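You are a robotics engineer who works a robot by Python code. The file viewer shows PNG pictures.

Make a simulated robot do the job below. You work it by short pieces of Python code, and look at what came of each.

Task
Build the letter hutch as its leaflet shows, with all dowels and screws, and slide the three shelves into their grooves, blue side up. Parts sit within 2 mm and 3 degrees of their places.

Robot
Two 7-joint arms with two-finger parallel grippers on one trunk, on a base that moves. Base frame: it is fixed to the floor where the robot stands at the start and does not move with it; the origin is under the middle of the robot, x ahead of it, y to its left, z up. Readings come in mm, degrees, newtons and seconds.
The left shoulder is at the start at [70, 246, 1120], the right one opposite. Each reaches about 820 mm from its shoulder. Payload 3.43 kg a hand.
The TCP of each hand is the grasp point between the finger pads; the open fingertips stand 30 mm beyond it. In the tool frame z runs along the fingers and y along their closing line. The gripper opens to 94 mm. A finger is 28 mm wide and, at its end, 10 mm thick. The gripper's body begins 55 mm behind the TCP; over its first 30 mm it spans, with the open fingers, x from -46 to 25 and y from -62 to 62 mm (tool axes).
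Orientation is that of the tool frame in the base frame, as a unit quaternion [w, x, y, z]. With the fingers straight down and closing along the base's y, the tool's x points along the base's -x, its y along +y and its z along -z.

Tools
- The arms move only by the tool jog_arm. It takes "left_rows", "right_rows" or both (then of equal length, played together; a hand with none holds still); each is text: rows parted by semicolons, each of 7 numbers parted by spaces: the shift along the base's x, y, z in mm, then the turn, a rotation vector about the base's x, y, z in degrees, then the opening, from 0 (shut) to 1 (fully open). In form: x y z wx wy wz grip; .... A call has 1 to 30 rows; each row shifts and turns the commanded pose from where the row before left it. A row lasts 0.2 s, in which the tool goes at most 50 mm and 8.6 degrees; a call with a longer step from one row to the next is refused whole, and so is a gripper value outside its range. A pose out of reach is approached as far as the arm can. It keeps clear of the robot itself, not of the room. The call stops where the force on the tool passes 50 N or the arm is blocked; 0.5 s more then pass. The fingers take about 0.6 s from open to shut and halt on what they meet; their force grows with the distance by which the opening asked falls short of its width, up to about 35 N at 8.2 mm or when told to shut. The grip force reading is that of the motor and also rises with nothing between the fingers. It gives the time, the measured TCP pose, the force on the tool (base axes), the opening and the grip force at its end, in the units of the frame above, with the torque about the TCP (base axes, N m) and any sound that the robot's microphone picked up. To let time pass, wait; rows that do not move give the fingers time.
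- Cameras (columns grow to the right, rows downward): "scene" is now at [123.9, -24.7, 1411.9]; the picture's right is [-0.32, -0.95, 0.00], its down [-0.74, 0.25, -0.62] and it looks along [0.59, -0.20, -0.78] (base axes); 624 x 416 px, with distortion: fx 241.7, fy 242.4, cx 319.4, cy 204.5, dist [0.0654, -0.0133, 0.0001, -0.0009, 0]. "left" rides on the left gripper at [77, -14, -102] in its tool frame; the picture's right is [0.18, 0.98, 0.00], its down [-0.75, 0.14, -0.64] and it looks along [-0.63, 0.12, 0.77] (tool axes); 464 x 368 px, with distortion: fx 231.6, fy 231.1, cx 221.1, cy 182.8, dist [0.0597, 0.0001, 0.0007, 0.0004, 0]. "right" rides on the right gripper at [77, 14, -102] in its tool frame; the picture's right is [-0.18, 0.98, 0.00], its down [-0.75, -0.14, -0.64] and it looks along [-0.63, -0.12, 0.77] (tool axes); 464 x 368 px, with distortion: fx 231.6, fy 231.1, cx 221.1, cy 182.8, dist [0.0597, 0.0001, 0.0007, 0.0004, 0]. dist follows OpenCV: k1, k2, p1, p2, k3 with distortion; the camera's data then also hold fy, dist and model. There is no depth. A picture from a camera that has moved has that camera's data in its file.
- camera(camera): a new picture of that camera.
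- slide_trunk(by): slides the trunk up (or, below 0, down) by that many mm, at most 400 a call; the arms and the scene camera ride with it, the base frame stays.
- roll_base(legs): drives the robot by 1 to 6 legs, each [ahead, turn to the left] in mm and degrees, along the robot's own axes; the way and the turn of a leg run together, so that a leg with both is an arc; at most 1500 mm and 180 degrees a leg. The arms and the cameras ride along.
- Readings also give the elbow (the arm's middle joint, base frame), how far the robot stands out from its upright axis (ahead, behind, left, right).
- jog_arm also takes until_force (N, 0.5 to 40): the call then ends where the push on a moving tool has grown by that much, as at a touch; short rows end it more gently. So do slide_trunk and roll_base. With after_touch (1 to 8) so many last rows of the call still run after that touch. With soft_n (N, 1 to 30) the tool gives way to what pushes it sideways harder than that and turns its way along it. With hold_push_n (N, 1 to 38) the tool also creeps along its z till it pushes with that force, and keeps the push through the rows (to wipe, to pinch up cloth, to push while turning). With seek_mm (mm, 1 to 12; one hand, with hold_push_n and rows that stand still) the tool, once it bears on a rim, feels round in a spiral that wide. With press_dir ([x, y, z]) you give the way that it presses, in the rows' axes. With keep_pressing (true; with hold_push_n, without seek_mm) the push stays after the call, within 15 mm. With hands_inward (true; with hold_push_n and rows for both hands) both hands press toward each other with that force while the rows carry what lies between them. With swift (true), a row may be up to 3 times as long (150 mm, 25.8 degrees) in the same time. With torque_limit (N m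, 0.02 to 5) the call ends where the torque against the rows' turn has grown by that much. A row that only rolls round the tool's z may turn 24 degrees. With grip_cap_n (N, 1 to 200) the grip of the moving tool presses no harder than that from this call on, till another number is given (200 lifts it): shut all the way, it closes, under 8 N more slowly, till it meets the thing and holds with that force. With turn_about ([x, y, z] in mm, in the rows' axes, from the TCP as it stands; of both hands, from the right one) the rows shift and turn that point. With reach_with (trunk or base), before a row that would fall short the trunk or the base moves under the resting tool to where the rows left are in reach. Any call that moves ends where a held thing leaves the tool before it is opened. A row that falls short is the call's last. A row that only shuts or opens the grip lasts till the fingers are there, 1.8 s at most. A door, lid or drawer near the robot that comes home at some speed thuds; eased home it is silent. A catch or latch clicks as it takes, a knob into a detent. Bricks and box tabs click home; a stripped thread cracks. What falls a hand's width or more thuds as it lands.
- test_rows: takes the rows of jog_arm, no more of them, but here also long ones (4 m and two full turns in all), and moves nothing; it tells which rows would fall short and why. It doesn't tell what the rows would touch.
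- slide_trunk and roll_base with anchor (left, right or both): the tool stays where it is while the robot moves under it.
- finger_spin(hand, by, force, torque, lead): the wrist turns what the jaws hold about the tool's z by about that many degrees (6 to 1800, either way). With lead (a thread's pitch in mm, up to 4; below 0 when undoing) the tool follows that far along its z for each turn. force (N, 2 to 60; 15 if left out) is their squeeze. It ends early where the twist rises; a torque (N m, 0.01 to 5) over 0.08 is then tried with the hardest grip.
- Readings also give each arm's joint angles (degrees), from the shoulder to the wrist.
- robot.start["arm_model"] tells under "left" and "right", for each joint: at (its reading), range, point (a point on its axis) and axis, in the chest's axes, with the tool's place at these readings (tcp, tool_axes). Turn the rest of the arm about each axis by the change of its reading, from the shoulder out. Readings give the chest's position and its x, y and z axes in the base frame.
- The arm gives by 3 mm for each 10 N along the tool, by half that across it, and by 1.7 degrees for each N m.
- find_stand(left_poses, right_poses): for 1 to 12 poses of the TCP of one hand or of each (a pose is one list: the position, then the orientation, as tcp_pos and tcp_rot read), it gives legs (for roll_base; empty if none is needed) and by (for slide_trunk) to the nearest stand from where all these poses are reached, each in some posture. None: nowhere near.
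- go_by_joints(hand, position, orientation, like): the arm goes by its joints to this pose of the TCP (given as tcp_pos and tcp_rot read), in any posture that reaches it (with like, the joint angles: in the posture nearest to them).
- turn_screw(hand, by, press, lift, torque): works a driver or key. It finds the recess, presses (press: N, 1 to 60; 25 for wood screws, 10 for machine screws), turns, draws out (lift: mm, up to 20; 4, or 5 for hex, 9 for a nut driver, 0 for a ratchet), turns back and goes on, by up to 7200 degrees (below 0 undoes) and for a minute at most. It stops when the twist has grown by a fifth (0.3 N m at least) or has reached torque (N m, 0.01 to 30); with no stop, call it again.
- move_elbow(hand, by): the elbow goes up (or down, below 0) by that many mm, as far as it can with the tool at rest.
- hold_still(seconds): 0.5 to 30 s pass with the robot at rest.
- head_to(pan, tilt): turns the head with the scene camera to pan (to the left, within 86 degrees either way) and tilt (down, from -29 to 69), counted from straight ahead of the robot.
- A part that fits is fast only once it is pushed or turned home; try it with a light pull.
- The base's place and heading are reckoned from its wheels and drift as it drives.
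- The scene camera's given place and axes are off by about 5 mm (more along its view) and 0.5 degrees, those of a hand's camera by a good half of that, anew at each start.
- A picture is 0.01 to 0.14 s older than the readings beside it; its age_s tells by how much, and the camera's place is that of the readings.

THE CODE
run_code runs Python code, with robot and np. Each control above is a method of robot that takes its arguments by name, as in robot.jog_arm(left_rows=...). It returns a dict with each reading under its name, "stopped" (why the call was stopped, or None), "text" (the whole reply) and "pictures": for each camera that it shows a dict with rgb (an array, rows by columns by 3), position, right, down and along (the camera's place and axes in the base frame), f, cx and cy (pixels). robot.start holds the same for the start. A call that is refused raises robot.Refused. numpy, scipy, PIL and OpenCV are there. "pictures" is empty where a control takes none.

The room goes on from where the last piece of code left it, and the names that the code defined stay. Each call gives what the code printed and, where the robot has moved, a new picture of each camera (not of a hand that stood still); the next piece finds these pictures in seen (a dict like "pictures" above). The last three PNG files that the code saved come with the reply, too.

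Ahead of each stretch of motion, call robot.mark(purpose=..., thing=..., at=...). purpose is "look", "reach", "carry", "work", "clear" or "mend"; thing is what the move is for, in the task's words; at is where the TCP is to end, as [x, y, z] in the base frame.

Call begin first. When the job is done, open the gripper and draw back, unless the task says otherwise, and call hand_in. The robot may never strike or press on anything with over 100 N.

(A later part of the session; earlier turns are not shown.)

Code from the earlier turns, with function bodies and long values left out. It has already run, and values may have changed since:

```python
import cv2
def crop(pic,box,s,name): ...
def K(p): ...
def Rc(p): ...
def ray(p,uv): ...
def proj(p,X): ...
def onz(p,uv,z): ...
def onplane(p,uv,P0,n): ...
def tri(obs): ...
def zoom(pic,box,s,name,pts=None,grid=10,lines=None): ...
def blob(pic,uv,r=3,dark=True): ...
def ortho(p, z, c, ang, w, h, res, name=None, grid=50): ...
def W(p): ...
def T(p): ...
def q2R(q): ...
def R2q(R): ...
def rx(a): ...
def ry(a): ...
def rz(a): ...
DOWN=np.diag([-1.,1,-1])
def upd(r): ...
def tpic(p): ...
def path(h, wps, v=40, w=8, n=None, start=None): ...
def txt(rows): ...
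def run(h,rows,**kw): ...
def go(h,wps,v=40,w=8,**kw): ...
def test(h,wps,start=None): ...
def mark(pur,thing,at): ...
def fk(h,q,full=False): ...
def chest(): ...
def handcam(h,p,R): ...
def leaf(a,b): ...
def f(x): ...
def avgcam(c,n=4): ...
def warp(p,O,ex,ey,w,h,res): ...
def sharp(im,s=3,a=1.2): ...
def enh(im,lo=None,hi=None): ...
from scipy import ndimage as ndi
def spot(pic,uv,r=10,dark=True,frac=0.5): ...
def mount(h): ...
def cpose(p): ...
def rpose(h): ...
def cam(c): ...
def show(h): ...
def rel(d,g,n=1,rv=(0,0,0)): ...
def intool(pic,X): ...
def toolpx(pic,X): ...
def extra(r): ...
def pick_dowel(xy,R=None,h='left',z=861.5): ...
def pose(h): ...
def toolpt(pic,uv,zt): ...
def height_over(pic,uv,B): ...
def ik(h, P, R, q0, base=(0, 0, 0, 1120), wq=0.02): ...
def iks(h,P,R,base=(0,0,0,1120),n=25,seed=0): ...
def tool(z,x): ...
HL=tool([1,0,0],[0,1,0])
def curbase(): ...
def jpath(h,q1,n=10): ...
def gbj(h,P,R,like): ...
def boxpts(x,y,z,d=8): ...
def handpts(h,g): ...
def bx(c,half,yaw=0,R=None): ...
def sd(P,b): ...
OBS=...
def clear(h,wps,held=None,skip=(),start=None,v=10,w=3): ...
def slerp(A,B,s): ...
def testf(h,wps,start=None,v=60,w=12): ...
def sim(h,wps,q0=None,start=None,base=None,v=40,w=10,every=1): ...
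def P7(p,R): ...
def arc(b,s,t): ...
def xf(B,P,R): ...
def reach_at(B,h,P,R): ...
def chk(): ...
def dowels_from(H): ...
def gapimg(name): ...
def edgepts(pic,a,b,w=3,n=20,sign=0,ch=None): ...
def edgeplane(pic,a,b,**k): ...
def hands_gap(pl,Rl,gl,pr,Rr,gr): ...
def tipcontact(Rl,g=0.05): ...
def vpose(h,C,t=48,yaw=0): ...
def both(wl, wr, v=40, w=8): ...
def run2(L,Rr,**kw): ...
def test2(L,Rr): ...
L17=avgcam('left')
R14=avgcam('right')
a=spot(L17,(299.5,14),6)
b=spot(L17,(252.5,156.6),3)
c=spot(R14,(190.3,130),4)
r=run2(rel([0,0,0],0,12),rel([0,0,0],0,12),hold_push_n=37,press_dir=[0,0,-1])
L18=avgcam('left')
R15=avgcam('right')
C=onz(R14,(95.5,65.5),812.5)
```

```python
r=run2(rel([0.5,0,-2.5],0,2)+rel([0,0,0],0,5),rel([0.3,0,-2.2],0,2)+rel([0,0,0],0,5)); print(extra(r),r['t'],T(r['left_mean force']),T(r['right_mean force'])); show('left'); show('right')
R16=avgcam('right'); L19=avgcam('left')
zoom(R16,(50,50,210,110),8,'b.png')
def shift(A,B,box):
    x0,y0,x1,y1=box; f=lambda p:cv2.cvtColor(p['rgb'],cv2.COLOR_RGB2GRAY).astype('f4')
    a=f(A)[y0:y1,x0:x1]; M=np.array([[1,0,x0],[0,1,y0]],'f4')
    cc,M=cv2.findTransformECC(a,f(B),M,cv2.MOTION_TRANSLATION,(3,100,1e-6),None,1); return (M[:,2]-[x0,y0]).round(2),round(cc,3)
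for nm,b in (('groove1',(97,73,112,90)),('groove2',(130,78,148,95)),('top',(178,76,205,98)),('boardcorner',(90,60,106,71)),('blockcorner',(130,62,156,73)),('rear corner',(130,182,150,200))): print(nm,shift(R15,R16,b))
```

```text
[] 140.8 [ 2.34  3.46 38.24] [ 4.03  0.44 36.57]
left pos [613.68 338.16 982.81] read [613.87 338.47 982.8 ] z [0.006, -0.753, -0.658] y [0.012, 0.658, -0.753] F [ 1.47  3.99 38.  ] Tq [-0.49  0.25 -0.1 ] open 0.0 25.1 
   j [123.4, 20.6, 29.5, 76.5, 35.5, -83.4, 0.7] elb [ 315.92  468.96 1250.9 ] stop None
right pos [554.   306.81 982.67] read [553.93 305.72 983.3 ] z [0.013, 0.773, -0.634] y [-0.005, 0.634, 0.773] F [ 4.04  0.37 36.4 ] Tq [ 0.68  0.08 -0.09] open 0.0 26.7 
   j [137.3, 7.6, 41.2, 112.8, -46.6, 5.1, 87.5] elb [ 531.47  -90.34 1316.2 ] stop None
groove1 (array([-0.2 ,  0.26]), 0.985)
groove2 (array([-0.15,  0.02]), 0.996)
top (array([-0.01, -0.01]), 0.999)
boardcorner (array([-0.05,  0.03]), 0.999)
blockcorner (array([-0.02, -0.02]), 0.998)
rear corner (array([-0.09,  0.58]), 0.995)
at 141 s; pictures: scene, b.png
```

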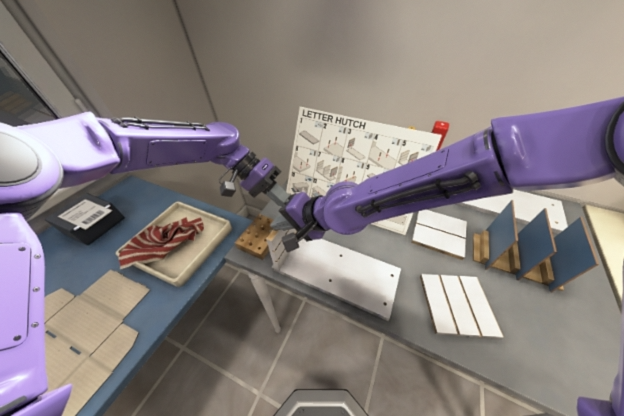

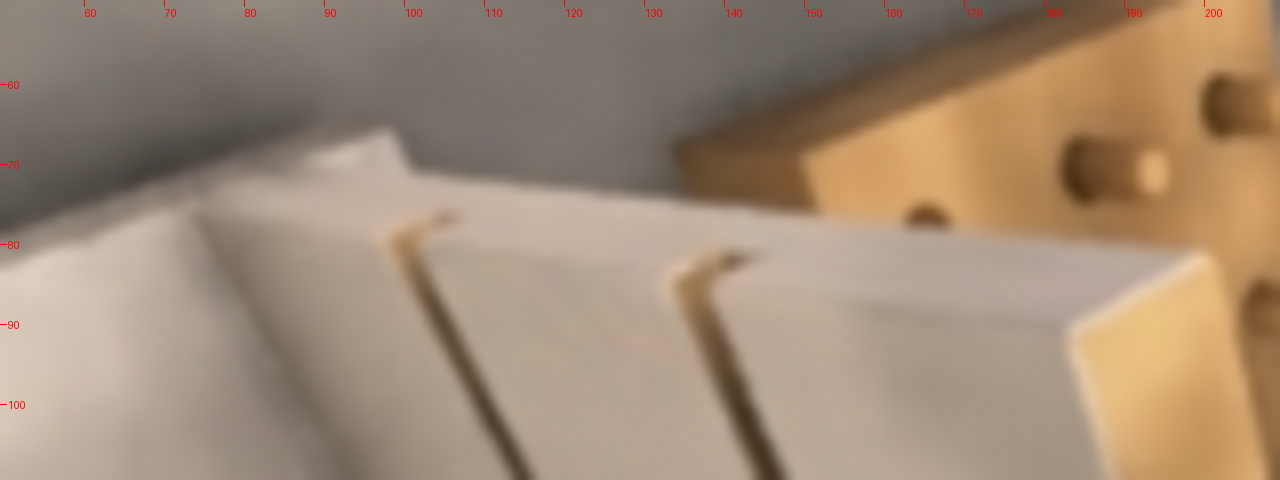

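```python
r=run2(rel([0.2,0,-2.3],0,2)+rel([0,0,0],0,5),rel([0.4,0,-2.5],0,2)+rel([0,0,0],0,5)); print(extra(r),r['t'],T(r['left_mean force']),T(r['right_mean force'])); show('left'); show('right')
R17=avgcam('right'); L20=avgcam('left')
zoom(R17,(50,50,210,110),8,'b.png')
for nm,b in (('groove1',(97,73,112,90)),('groove2',(130,78,148,95)),('top',(178,76,205,98)),('boardcorner',(90,60,106,71)),('blockcorner',(130,62,156,73)),('rear corner',(130,182,150,200))): print(nm,shift(R16,R17,b))
print(shift(L18,L19,(408,136,432,156)),shift(L19,L20,(408,136,432,156)),shift(L18,L19,(322,143,344,162)),shift(L19,L20,(322,143,344,162)))
```

```text
[] 142.3 [ 0.03  3.16 39.91] [ 4.98  0.76 39.45]
left pos [613.59 337.97 982.81] read [614.48 336.89 983.2 ] z [0.006, -0.753, -0.657] y [0.01, 0.657, -0.753] F [ 0.07  3.45 39.7 ] Tq [-0.58  0.31 -0.1 ] open 0.0 25.2 
   j [123.1, 20.5, 29.5, 76.2, 35.6, -83.5, 0.7] elb [ 314.81  469.07 1249.7 ] stop None
right pos [553.56 307.24 981.63] read [553.91 306.89 982.2 ] z [0.013, 0.777, -0.63] y [-0.005, 0.63, 0.777] F [ 5.44  1.45 40.1 ] Tq [ 0.71  0.11 -0.08] open 0.0 26.8 
   j [137.1, 7.5, 41.1, 112.8, -46.8, 5.6, 87.2] elb [ 530.9   -90.24 1316.2 ] stop None
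groove1 (array([-0.58,  0.18]), 0.993)
groove2 (array([-0.31,  0.14]), 0.995)
top (array([0.06, 0.03]), 0.998)
boardcorner (array([-0.28,  0.12]), 0.994)
blockcorner (array([-0.15,  0.08]), 0.997)
rear corner (array([-0.39,  0.67]), 0.995)
(array([0.38, 0.42]), 0.946) (array([-0.37,  0.38]), 0.974) (array([-0.03,  0.36]), 0.994) (array([-0.27,  0.18]), 0.991)
at 142 s; pictures: scene, b.png
```

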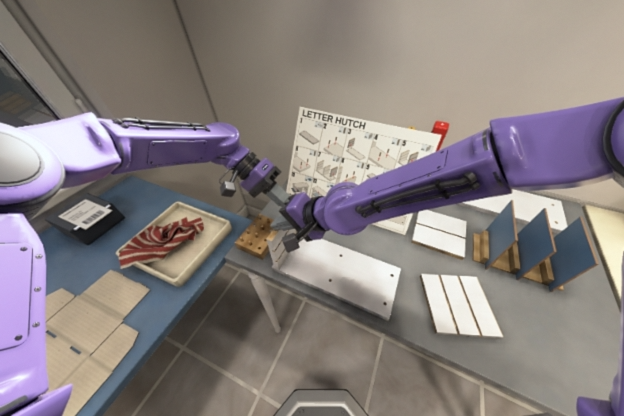

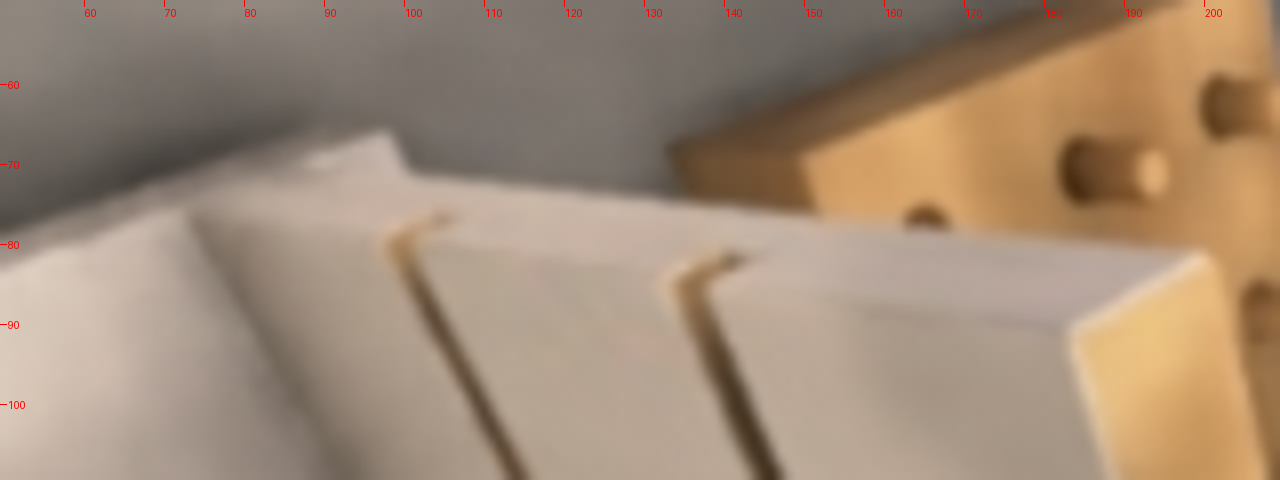

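```python
r=run2(rel([0,0,-2.6],0,2)+rel([0,0,0],0,5),rel([0.6,0,-2.6],0,2)+rel([0,0,0],0,5)); print(extra(r),r['t'],T(r['left_mean force']),T(r['right_mean force'])); show('left'); show('right')
R18=avgcam('right'); L21=avgcam('left')
zoom(R18,(50,50,210,110),8,'b.png')
for nm,b in (('groove1',(97,73,112,90)),('groove2',(130,78,148,95)),('top',(178,76,205,98)),('boardcorner',(90,60,106,71)),('blockcorner',(130,62,156,73)),('rear corner',(130,182,150,200))): print(nm,shift(R17,R18,b))
zoom(enh(L21['rgb'],10,170),(300,60,400,170),9,'a.png')
```

```text
[] 143.8 [ 0.84  4.22 42.47] [ 3.78  0.52 42.89]
left pos [613.67 337.97 982.61] read [614.58 336.92 983.  ] z [0.007, -0.754, -0.657] y [0.011, 0.657, -0.754] F [ 0.58  4.08 42.6 ] Tq [-0.6   0.37 -0.13] open 0.0 24.8 
   j [122.9, 20.5, 29.6, 76.0, 35.7, -83.7, 0.7] elb [ 314.81  469.07 1249.7 ] stop None
right pos [554.11 306.55 981.5 ] read [554.04 306.83 982.1 ] z [0.011, 0.778, -0.628] y [-0.004, 0.628, 0.778] F [ 4.24  0.66 43.2 ] Tq [ 0.75  0.13 -0.04] open 0.0 26.6 
   j [136.8, 7.6, 41.1, 112.7, -46.9, 5.8, 87.0] elb [ 537.2   -91.03 1316.4 ] stop None
groove1 (array([-0.41,  0.25]), 0.988)
groove2 (array([-0.17,  0.13]), 0.995)
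top (array([-0.21,  0.07]), 0.997)
boardcorner (array([-0.44,  0.17]), 0.997)
blockcorner (array([-0.46,  0.17]), 0.996)
rear corner (array([-0.2 ,  0.32]), 0.997)
at 144 s; pictures: scene, b.png, a.png
```

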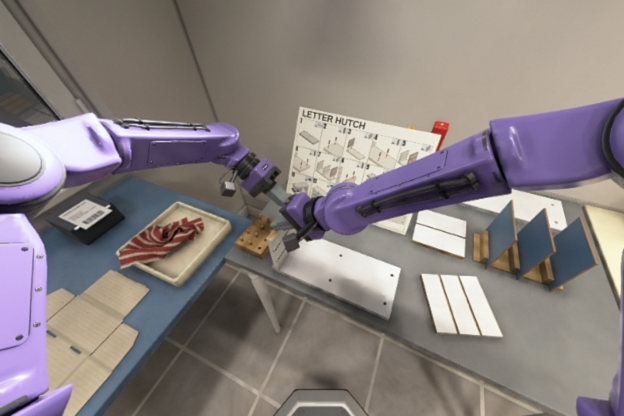

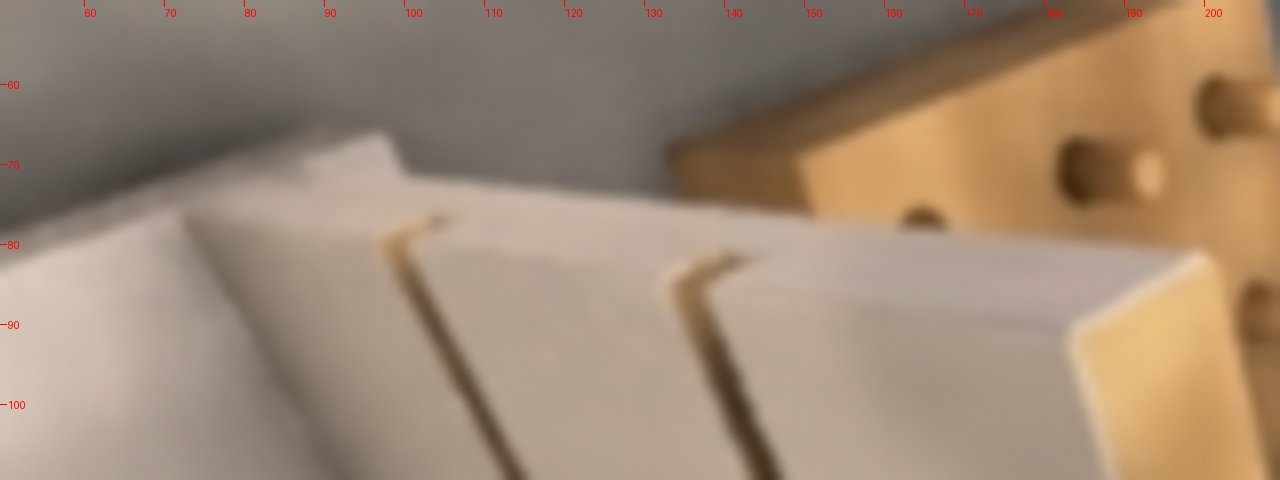

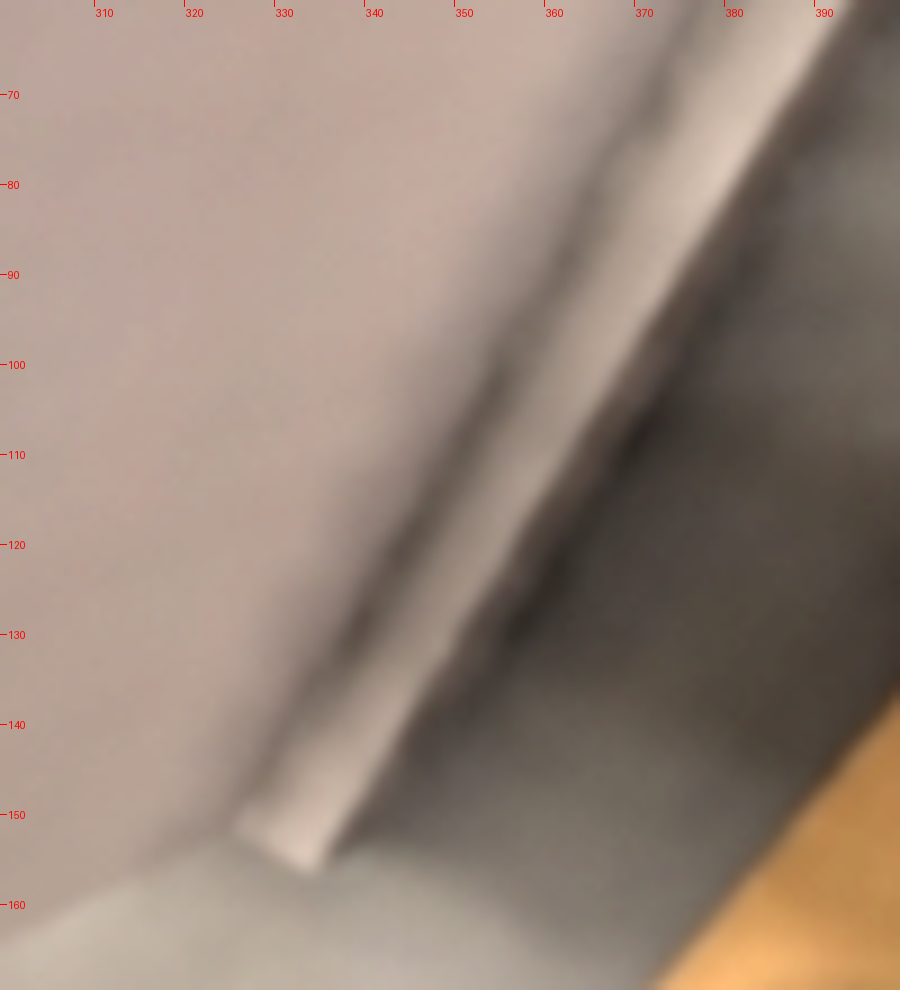

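```python
OBS['sideL']=bx([585,324,885],[69,7,70.5]); OBS['bottom']=bx([584,180,807],[70,162,8],0.5)
print(curbase())
for v in (-150,-250,-330,-390):
    print(v)
    for q,el in iks('right',[408,v,808],HL,curbase(),n=10): print('  ',q.round(0),el.round(0))
```

```text
(np.float64(160.50487100703697), np.float64(30.013270115307776), np.float64(24.198900107348802), np.float64(1119.6))
-150
   [ -25.   60.   99.  128. -162.  154.  -39.] [ 362. -410.  965.]
   [ -50.   55.  126.  128. -150.  128.  -17.] [ 295. -423.  987.]
   [ -29.   60.  104.  128.  142. -148.  -94.] [ 352. -413.  968.]
-250
   [ -52.   73.  121.  126. -162.  155.  -22.] [ 365. -443. 1040.]
   [ -49.   73.  118.  126.  153. -158.  -67.] [ 369. -442. 1038.]
-330
   [  90.  108.  -22.  119. -154.  146.    2.] [ 346. -455. 1092.]
   [  88.  109.  -19.  119.  140. -143.  -62.] [ 339. -456. 1095.]
-390
   [ 14. -19. -42. 112.  37. 144. 122.] [338. -78. 842.]
   [  80.  106.  -14.  112. -154.  152.    8.] [ 357. -455. 1107.]
   [  75.  123.    0.  112. -145.  123.   31.] [ 279. -453. 1132.]
   [  12.  -21.  -44.  112.  -31. -139.   52.] [325. -74. 844.]
   [  76.  111.   -7.  112.  140. -141.  -53.] [ 332. -457. 1117.]
at 144 s; pictures: none, as the robot has not moved
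```

```python
for s,t in ((-85,-12),(-105,-15)):
    B=arc(curbase(),s,t); print('stand',np.round(B,0))
    hl=[95,28,-2,122,-148,-151,-42]; dn=[125,0,30,70,-10,-70,70]
    for h,P,R,q0 in [('right',[408,-330,808],HL,hl),('right',[463,-330,808],HL,hl),('right',[408,-170,808],HL,hl),('right',[463,-170,808],HL,hl),('right',[585,180,975],DOWN,dn),('right',[585,36,935],DOWN,dn),
        ('left',[640,423,862],DOWN,[110,0,0,50,0,-60,0]),('left',[625,36,853],DOWN,[110,-10,40,50,-20,-70,50]),('left',[625,180,1010],DOWN,[130,-10,20,50,0,-60,20])]:
        q,e,el=ik(h,P,R,np.array(q0,float),B); print('  ',h,P,q.round(0),round(e,1),el.round(0))
S6=avgcam('scene'); ortho(S6,814.5,[700,-170,0],0,600,480,0.5,'a.png',20)
```

```text
stand [  80.    4.   12. 1120.]
   right [408, -330, 808] [  92.   60.  -10.  131. -162. -162.  -43.] 20.5 [ 392. -440. 1095.]
   right [463, -330, 808] [  93.   55.   -8.  126. -158. -162.  -39.] 0.0 [ 411. -422. 1100.]
   right [408, -170, 808] [  60.   53.   36.  135. -162. -162.  -73.] 21.7 [ 394. -407. 1004.]
   right [463, -170, 808] [  66.   51.   36.  129. -158. -162.  -69.] 0.0 [ 411. -394. 1016.]
   right [585, 180, 975] [128. -15.  39.  65.  -2. -79.  81.] 0.0 [ 407.  -84. 1271.]
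   right [585, 36, 935] [137.   4.  32.  96. -15. -60.  71.] 0.0 [ 412. -181. 1315.]
   left [640, 423, 862] [115.   8.   4.  59.   9. -66.   5.] 0.0 [ 355.  354. 1215.]
   left [625, 36, 853] [109. -18.  40.  56. -18. -72.  58.] 0.0 [ 376.  211. 1184.]
   left [625, 180, 1010] [137.  -9.  22.  72.  12. -78.  36.] 0.0 [ 316.  251. 1310.]
stand [  60.   -0.    9. 1120.]
   right [408, -330, 808] [  91.   56.   -6.  129. -162. -162.  -44.] 4.7 [ 366. -444. 1092.]
   right [463, -330, 808] [  95.   45.   -7.  125. -152. -159.  -38.] 0.0 [ 403. -404. 1109.]
   right [408, -170, 808] [  61.   49.   38.  131. -162. -162.  -73.] 5.4 [ 367. -409. 1000.]
   right [463, -170, 808] [  75.   41.   30.  127. -147. -162.  -63.] 0.0 [ 408. -376. 1037.]
   right [585, 180, 975] [122. -20.  40.  52.  -0. -86.  80.] 0.0 [ 385.  -80. 1240.]
   right [585, 36, 935] [132.   0.  34.  87. -13. -64.  69.] 0.0 [ 394. -181. 1296.]
   left [640, 423, 862] [113.  11.   3.  56.  10. -68.   5.] 0.0 [ 351.  350. 1206.]
   left [625, 36, 853] [107. -15.  39.  54. -17. -73.  58.] 0.0 [ 371.  207. 1180.]
   left [625, 180, 1010] [136.  -6.  20.  70.  12. -79.  36.] 0.0 [ 314.  249. 1306.]
at 144 s; pictures: a.png
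```

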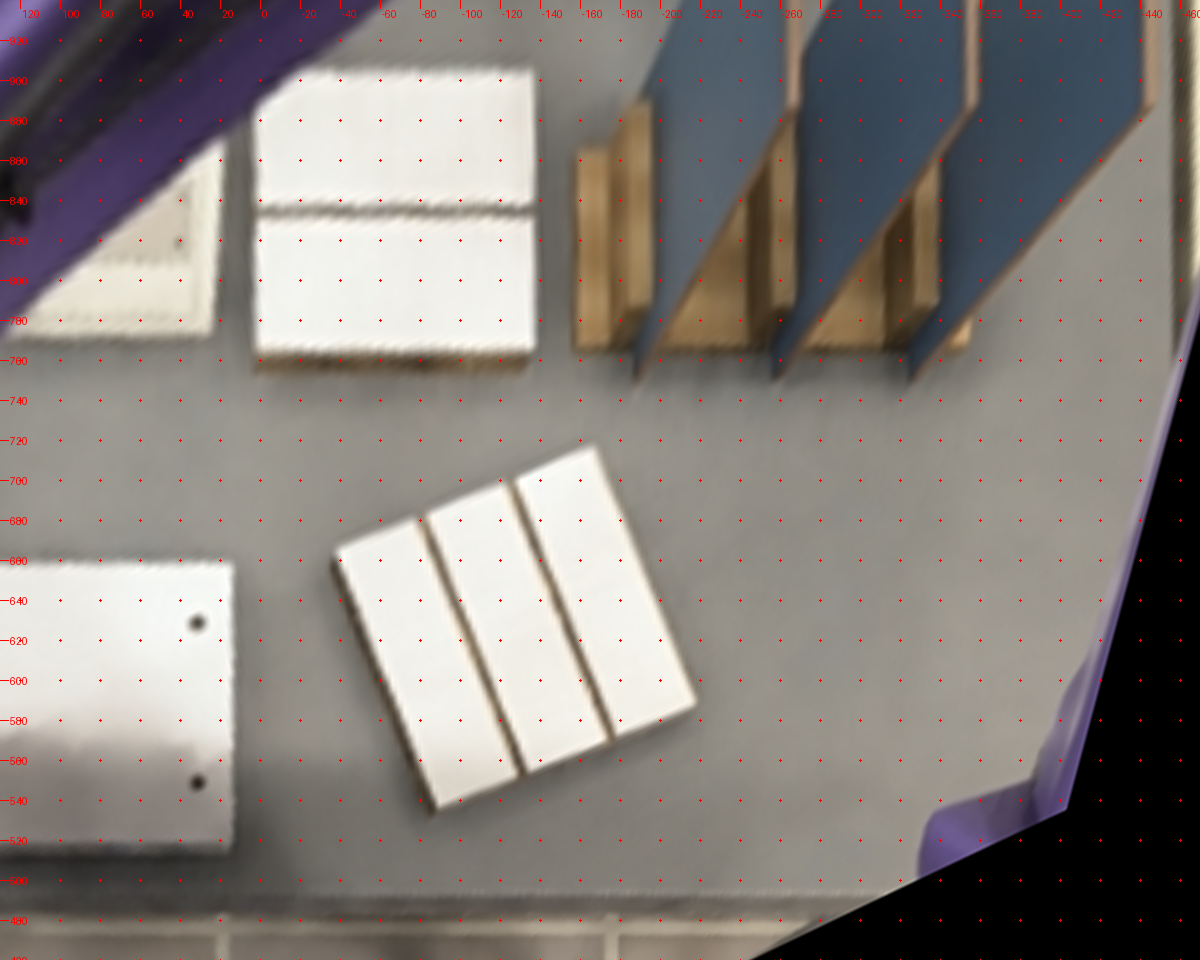

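```python
mark('reach','dowel',[579,423,862])
l,Rl=pose('left'); p,R=pose('right')
run2(rel([0,4,42],0,2),rel([0,-4,42],0,2))
l,Rl=pose('left'); p,R=pose('right'); print(l,p)
Rd=rz(-68.5)@DOWN
wl=[([600,385,1005],slerp(Rl,DOWN,.35),.22),([580,423,930],slerp(Rl,DOWN,.85),.22),([579,423,886],DOWN,.22)]
wr=[([560,170,1000],slerp(R,Rd,.3),.75),([600,-20,950],slerp(R,Rd,.7),.75),([625,-130,900],Rd,.75)]
clear('left',wl); clear('right',wr)
L,Rw=both(wl,wr,v=45); t=test2(L,Rw); print(len(L),t)
if t.startswith('every'):
    run2(L,Rw); show('left'); show('right')
    L22=avgcam('left'); R19=avgcam('right')
    ortho(R19,812.5,[625,-125,0],0,260,260,0.25,'a.png',10); zoom(L22,(130,40,330,200),6,'b.png',pts=proj(L22,[[579,423,844.5]]))
```

```text
[ 615.46  341.21 1003.44] [ 555.16  304.37 1001.39]
   clear ('hand', 'sideL') (np.float64(16.5), [613.0, 349.0, 1004.0])
   clear ('hand', 'block') (np.float64(11.0), [579.0, 423.0, 886.0])
   clear ('hand', 'sideL') (np.float64(23.7), [556.0, 295.0, 1001.0])
13 every row is in reach
left pos [578.35 423.85 886.01] read [577.82 423.18 885.7 ] z [0.005, 0.0, -1.0] y [-0.0, 1.0, 0.0] F [-0.4   0.49  0.6 ] Tq [ 0.   -0.04  0.  ] open 21.0 0.0 
   j [135.0, -0.3, 9.2, 93.7, 3.3, -48.5, 2.2] elb [ 338.39  374.44 1304.3 ] stop None
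right pos [ 626.29 -129.56  898.24] read [ 626.36 -129.64  898.8 ] z [-0.004, -0.004, -1.0] y [0.93, 0.368, -0.005] F [-0.27  0.43 -0.2 ] Tq [ 0.   -0.01  0.  ] open 70.2 0.1 
   j [156.7, 99.8, 19.4, 134.4, -61.2, -114.7, 171.2] elb [ 459.04 -418.71 1074.9 ] stop None
at 150 s; pictures: scene, right, left, a.png, b.png
```

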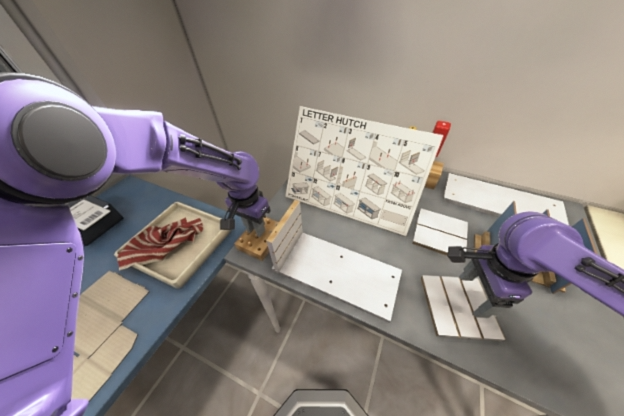

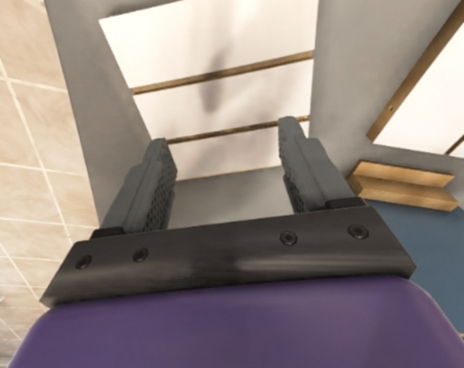

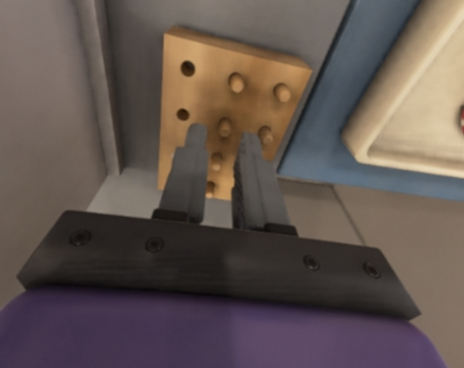

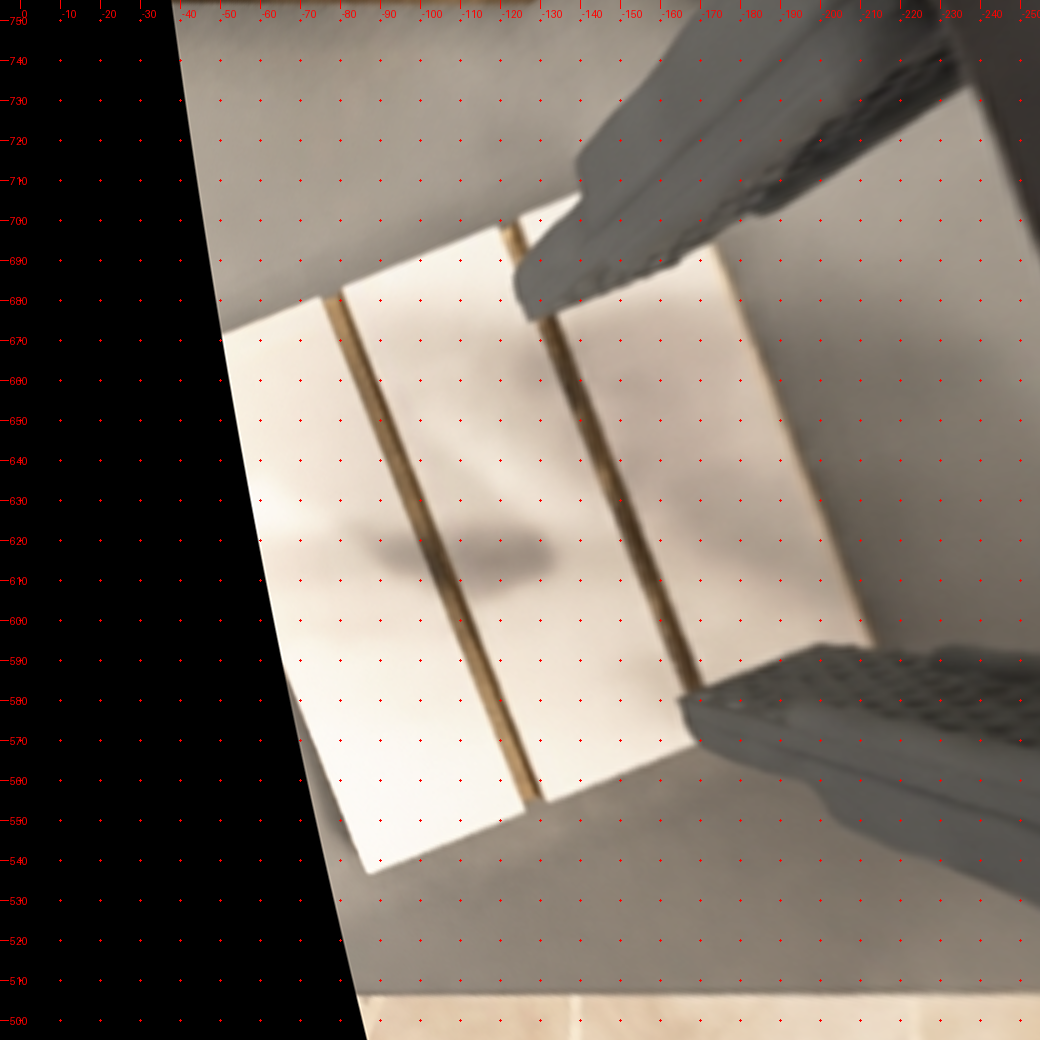

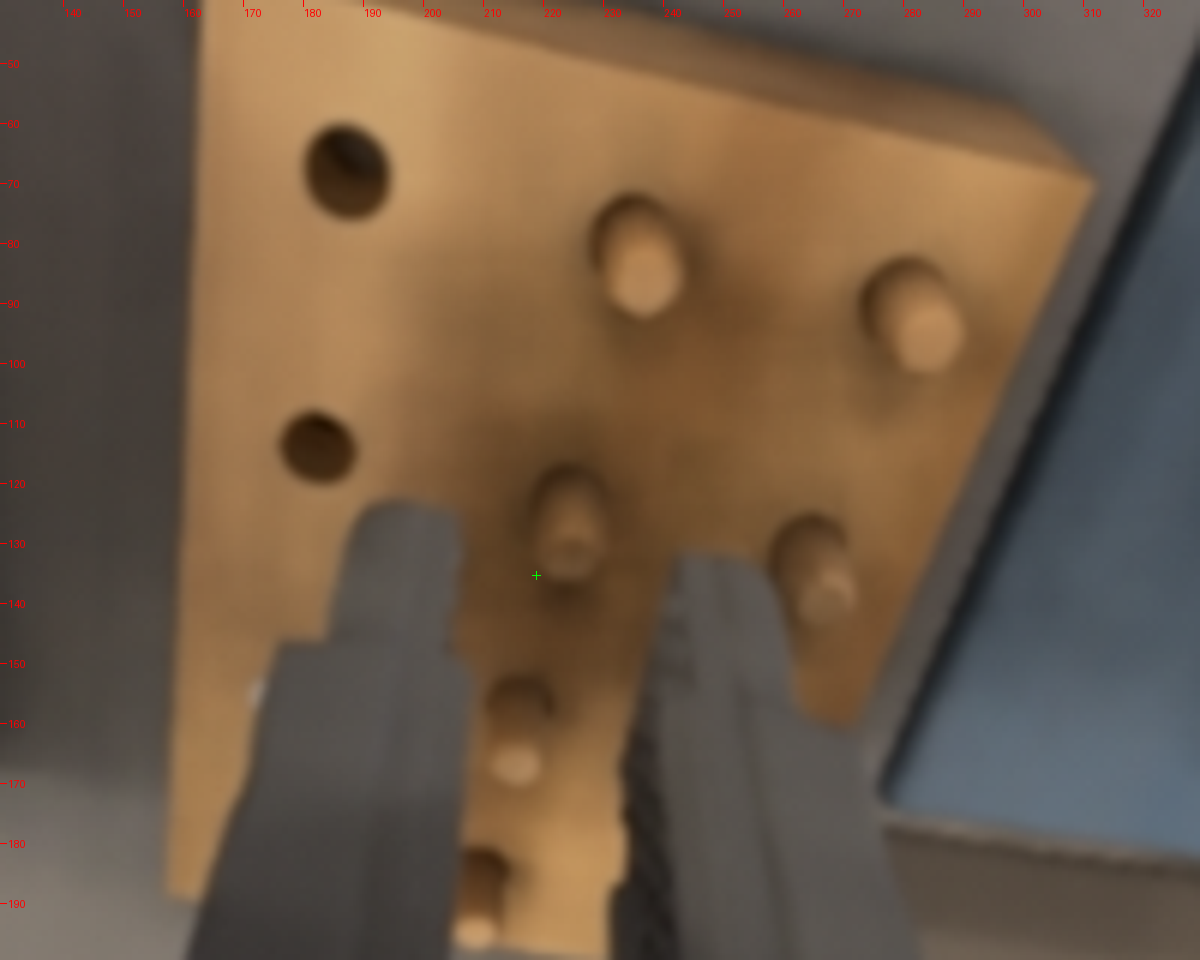

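```python
zoom(enh(R19['rgb'],30,220),(355,20,464,160),8,'a.png')
im=ortho(R19,812.5,[626,-126,0],-68.5,170,170,0.2,'b.png',10)
g=im[:,:,2].astype(float); 
for c0,c1 in ((380,470),(690,730)):
    pr=g[:,c0:c1].mean(1); d=ndi.gaussian_filter1d(pr,2,order=1)
    from scipy.signal import find_peaks
    print([(round((425-i-.5)*.2,1),int(np.sign(d[i]))) for i in find_peaks(np.abs(d),height=2.0)[0]])
print(onz(L22,[(224.8,132.5),(236.7,87),(284.3,96.5),(267,139.5),(215.5,167),(208.5,195)],844.5))
```

```text
[(np.float64(68.9), 1), (np.float64(26.1), -1), (np.float64(20.9), 1), (np.float64(-21.3), -1), (np.float64(-26.9), 1), (np.float64(-68.1), -1)]
[(np.float64(69.1), 1), (np.float64(26.5), -1), (np.float64(21.3), 1), (np.float64(18.7), 1), (np.float64(-21.3), -1), (np.float64(-23.1), 1), (np.float64(-26.7), 1), (np.float64(-69.5), -1), (np.float64(-71.9), 1), (np.float64(-77.1), -1)]
[[576.01 426.56 844.5 ]
 [545.39 427.69 844.5 ]
 [545.66 457.55 844.5 ]
 [575.94 456.56 844.5 ]
 [606.05 425.25 844.5 ]
 [636.29 424.41 844.5 ]]
at 150 s; pictures: a.png, b.png
```

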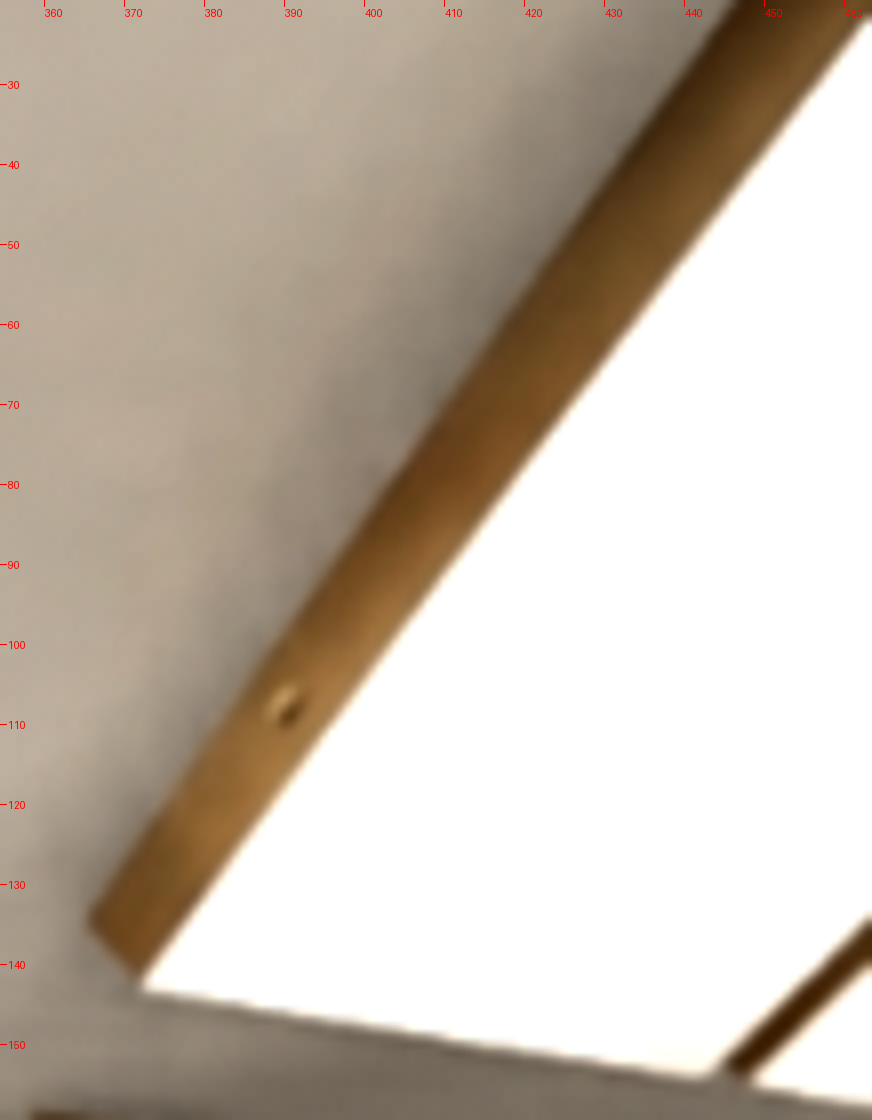

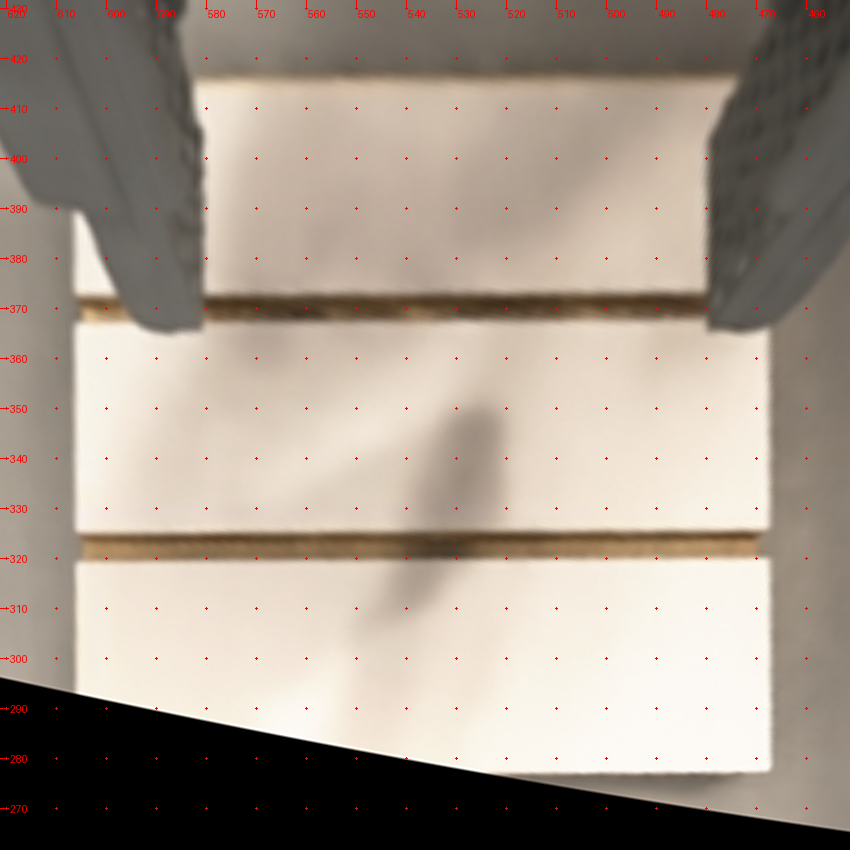

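```python
Rd=rz(-68.3)@DOWN
wp=[([633.7,-144.2,849],Rd,.75,20)]
wp2=[([605,-240,845],rz(-30)@DOWN,.75),([535.5,-330,845],DOWN,.75)]
t=testf('right',wp+wp2); print(t)
if t.startswith('every'):
    mark('reach','divider',[633.7,-144.2,845]); go('right',wp); p,R=pose('right'); print(p)
    mark('work','divider',[535.5,-330,845])
    rows=rel([0,0,0],.75,3)+path('right',wp2,v=18,w=5,start=(np.array([633.7,-144.2,845]),Rd))
    r=run('right',rows,hold_push_n=7); show('right'); print(extra(r))
    R20=avgcam('right'); ortho(R20,812.5,[525,-330,0],0,200,150,0.2,'a.png',10)
```

```text
every row is in reach
[ 633.   -143.81  850.16]
right pos [ 534.62 -328.81  844.55] read [ 534.64 -328.52  844.9 ] z [-0.0, -0.002, -1.0] y [-0.003, 1.0, -0.002] F [1.39 2.25 6.7 ] Tq [-0.07 -0.05 -0.04] open 70.3 0.4 
   j [109.5, 147.8, 64.0, 138.9, -74.9, -113.2, 55.7] elb [ 208.87 -408.8  1030.5 ] stop None
[]
at 155 s; pictures: scene, right, a.png
```

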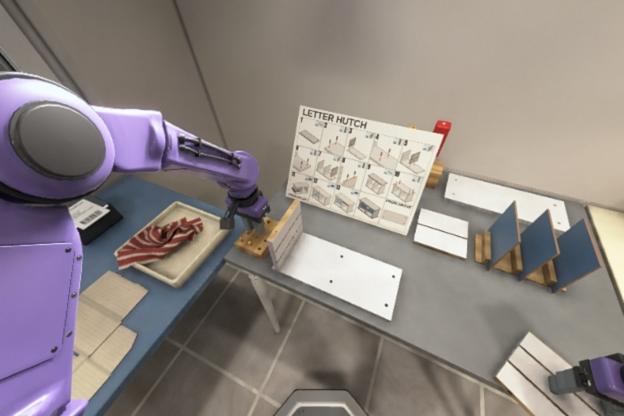

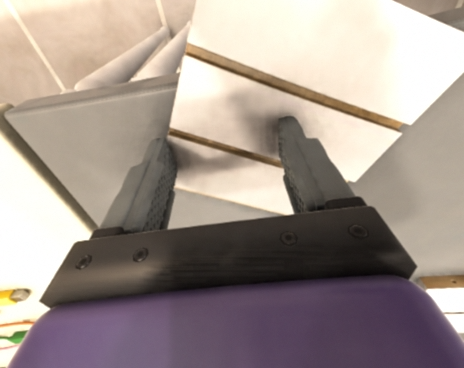

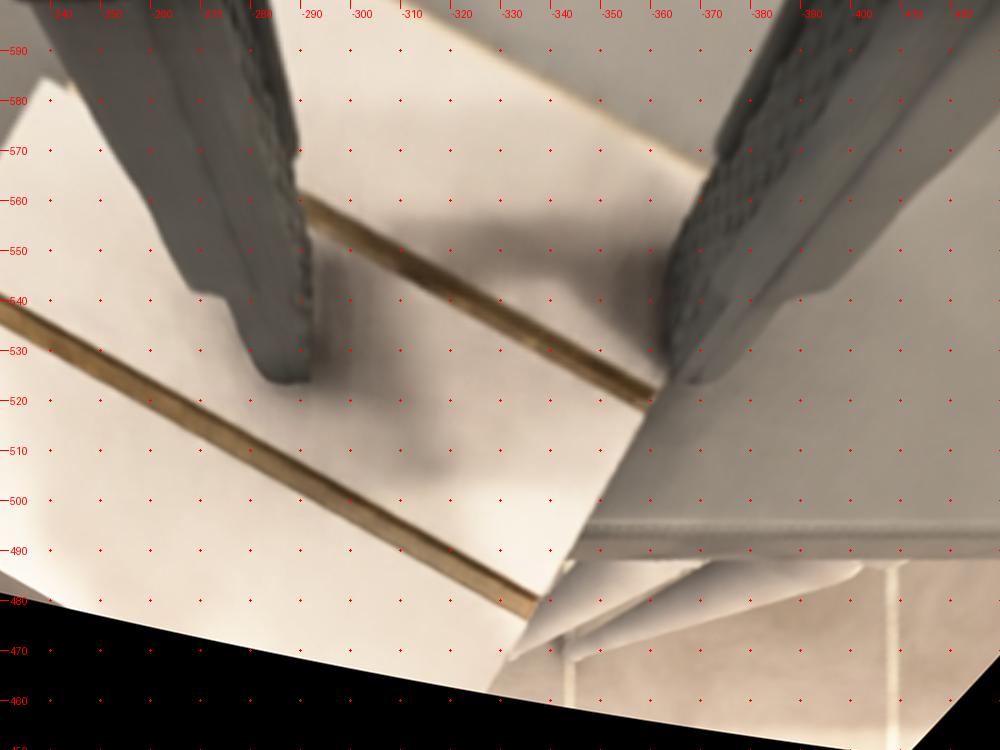

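```python
Rd=rz(-29.6)@DOWN; p,R=pose('right')
wp=[(p+[0,2,10],R,.9),([549,-297,855],Rd,.9),([549,-297,848],Rd,.9)]
wp2=[([533,-320,845],DOWN,.9)]
t=testf('right',wp+wp2); print(t)
if t.startswith('every'):
    mark('mend','divider',[533,-320,845]); go('right',wp); p,R=pose('right'); print(p,R[:,2])
    rows=rel([0,0,0],.9,5)+path('right',wp2,v=8,w=4,start=(np.array([549,-297,845]),Rd))
    r=run('right',rows,hold_push_n=15); show('right'); print(extra(r))
    R20=avgcam('right'); ortho(R20,812.5,[525,-320,0],0,200,150,0.2,'a.png',10)
```

```text
every row is in reach
[ 550.5  -297.67  845.28] [-0.    0.01 -1.  ]
right pos [ 533.2  -317.96  844.77] read [ 533.52 -318.35  845.6 ] z [-0.001, 0.0, -1.0] y [0.011, 1.0, 0.0] F [ 1.55  2.95 14.  ] Tq [ 0.    0.14 -0.24] open 84.1 0.1 
   j [97.6, 142.7, 67.4, 140.1, -76.9, -100.1, 55.3] elb [ 220.78 -425.87 1083.  ] stop None
[]
at 160 s; pictures: scene, right, a.png
```

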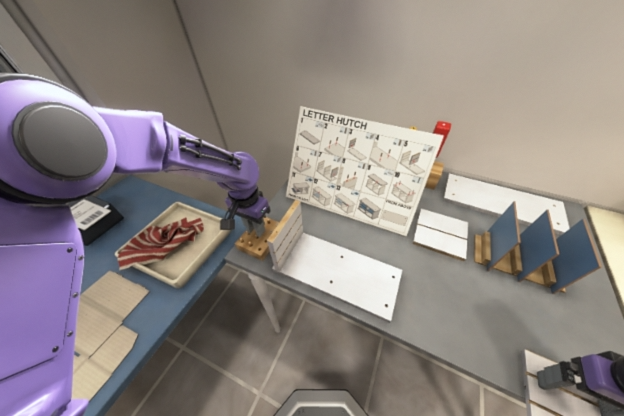

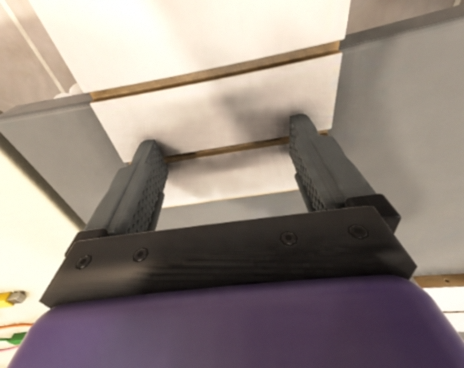

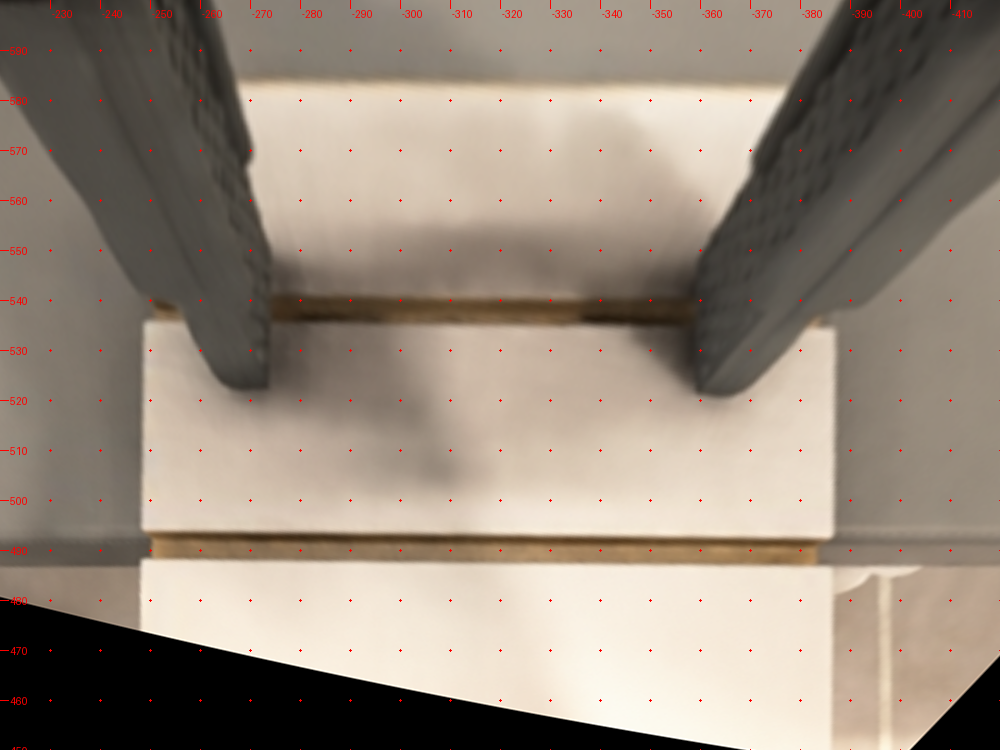

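```python
OBS['p2']=bx([514,-317.5,807],[69,70,7]); OBS['p3']=bx([834,-64,807],[70,70,7]); OBS['rack']=bx([820,-262,880],[72,75,80]); OBS['rackbase']=bx([815,-255,812],[52,103,14])
p,R=pose('right')
wp=[(p+[2,2,22],R,.9),([640,-200,900],DOWN,.9),([815,-66,890],DOWN,.9)]
clear('right',wp+[([851,-64,849],DOWN,.9)]); t=testf('right',wp+[([851,-64,849],DOWN,.9),([690,-72,845],DOWN,.9),([533,-160,845],DOWN,.9)]); print(t)
if t.startswith('every'):
    mark('reach','right side panel',[851,-64,845]); go('right',wp,v=45); show('right')
    R21=avgcam('right'); ortho(R21,812.5,[835,-70,0],0,260,200,0.25,'a.png',10)
```

```text
clear ('hand', 'table') (np.float64(20.0), [851.0, -64.0, 849.0])
   clear ('hand', 'p2') (np.float64(8.1), [534.0, -317.0, 852.0])
   clear ('hand', 'rack') (np.float64(-9.8), [724.0, -136.0, 895.0])
   clear ('hand', 'rackbase') (np.float64(29.1), [851.0, -64.0, 849.0])
   clear ('hand', 'leaf') (np.float64(20.5), [851.0, -64.0, 849.0])
   clear ('hand', 'p3') (np.float64(5.0), [851.0, -64.0, 849.0])
right hand would fall short: row 15 (row 15: joint 4 at its end (1 is at the shoulder); short by 40.0 mm and 0.0 degrees; the last pose is in reach with the trunk moved by 100.0 mm; with reach_with the robot looks for a place from which the rows are in reach)
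at 160 s; pictures: scene
```

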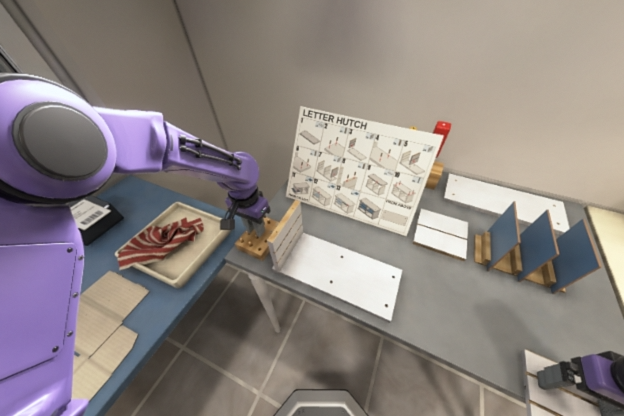

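```python
mark('reach','right side panel',[851,-64,845])
r=upd(robot.slide_trunk(by=90,anchor='left')); print(r['stopped'],curbase()); show('right'); show('left')
wp=[([640,-150,915],DOWN,.9),([715,-80,900],DOWN,.9),([815,-66,890],DOWN,.9)]
clear('right',wp+[([851,-64,849],DOWN,.9)]); t=testf('right',wp+[([851,-64,849],DOWN,.9),([690,-72,845],DOWN,.9),([533,-160,845],DOWN,.9)]); print(t)
if t.startswith('every'):
    go('right',wp,v=45); show('right')
    R21=avgcam('right'); ortho(R21,812.5,[835,-70,0],0,260,200,0.25,'a.png',10)
```

```text
None (np.float64(164.9737284696891), np.float64(34.83502425446693), np.float64(24.204620965441897), np.float64(1210.0))
right pos [ 533.68 -321.14  928.41] read [ 533.85 -321.43  927.2 ] z [0.001, 0.001, -1.0] y [0.005, 1.0, 0.001] F [-0.63 -0.03  0.5 ] Tq [ 0.01  0.01 -0.03] open 84.2 0.0 
   j [98.3, 143.1, 66.4, 139.8, -77.6, -100.2, 54.6] elb [ 218.86 -425.32 1166.9 ] stop None
left pos [579.05 423.87 884.99] read [579.35 424.52 885.3 ] z [0.002, 0.001, -1.0] y [0.0, 1.0, 0.001] F [ 0.28  0.11 -0.2 ] Tq [ 0.03  0.03 -0.04] open 21.0 0.1 
   j [121.9, -2.1, 7.6, 88.7, 0.3, -38.9, -0.3] elb [ 371.32  384.08 1338.2 ] stop None
   clear ('hand', 'rack') (np.float64(24.2), [688.0, -105.0, 905.0])
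   clear ('hand', 'leaf') (np.float64(20.5), [851.0, -64.0, 849.0])
   clear ('hand', 'p3') (np.float64(5.0), [851.0, -64.0, 849.0])
   clear ('hand', 'rackbase') (np.float64(29.1), [851.0, -64.0, 849.0])
   clear ('hand', 'table') (np.float64(20.0), [851.0, -64.0, 849.0])
every row is in reach
right pos [815.25 -67.03 891.97] read [815.63 -66.84 892.  ] z [-0.002, 0.007, -1.0] y [-0.001, 1.0, 0.007] F [0.58 0.44 0.4 ] Tq [-0.02  0.02  0.02] open 84.2 0.2 
   j [94.4, 54.9, 63.2, 82.5, -61.3, -79.4, 72.3] elb [ 592.43 -286.52 1207.3 ] stop None
at 165 s; pictures: scene, right, a.png
```

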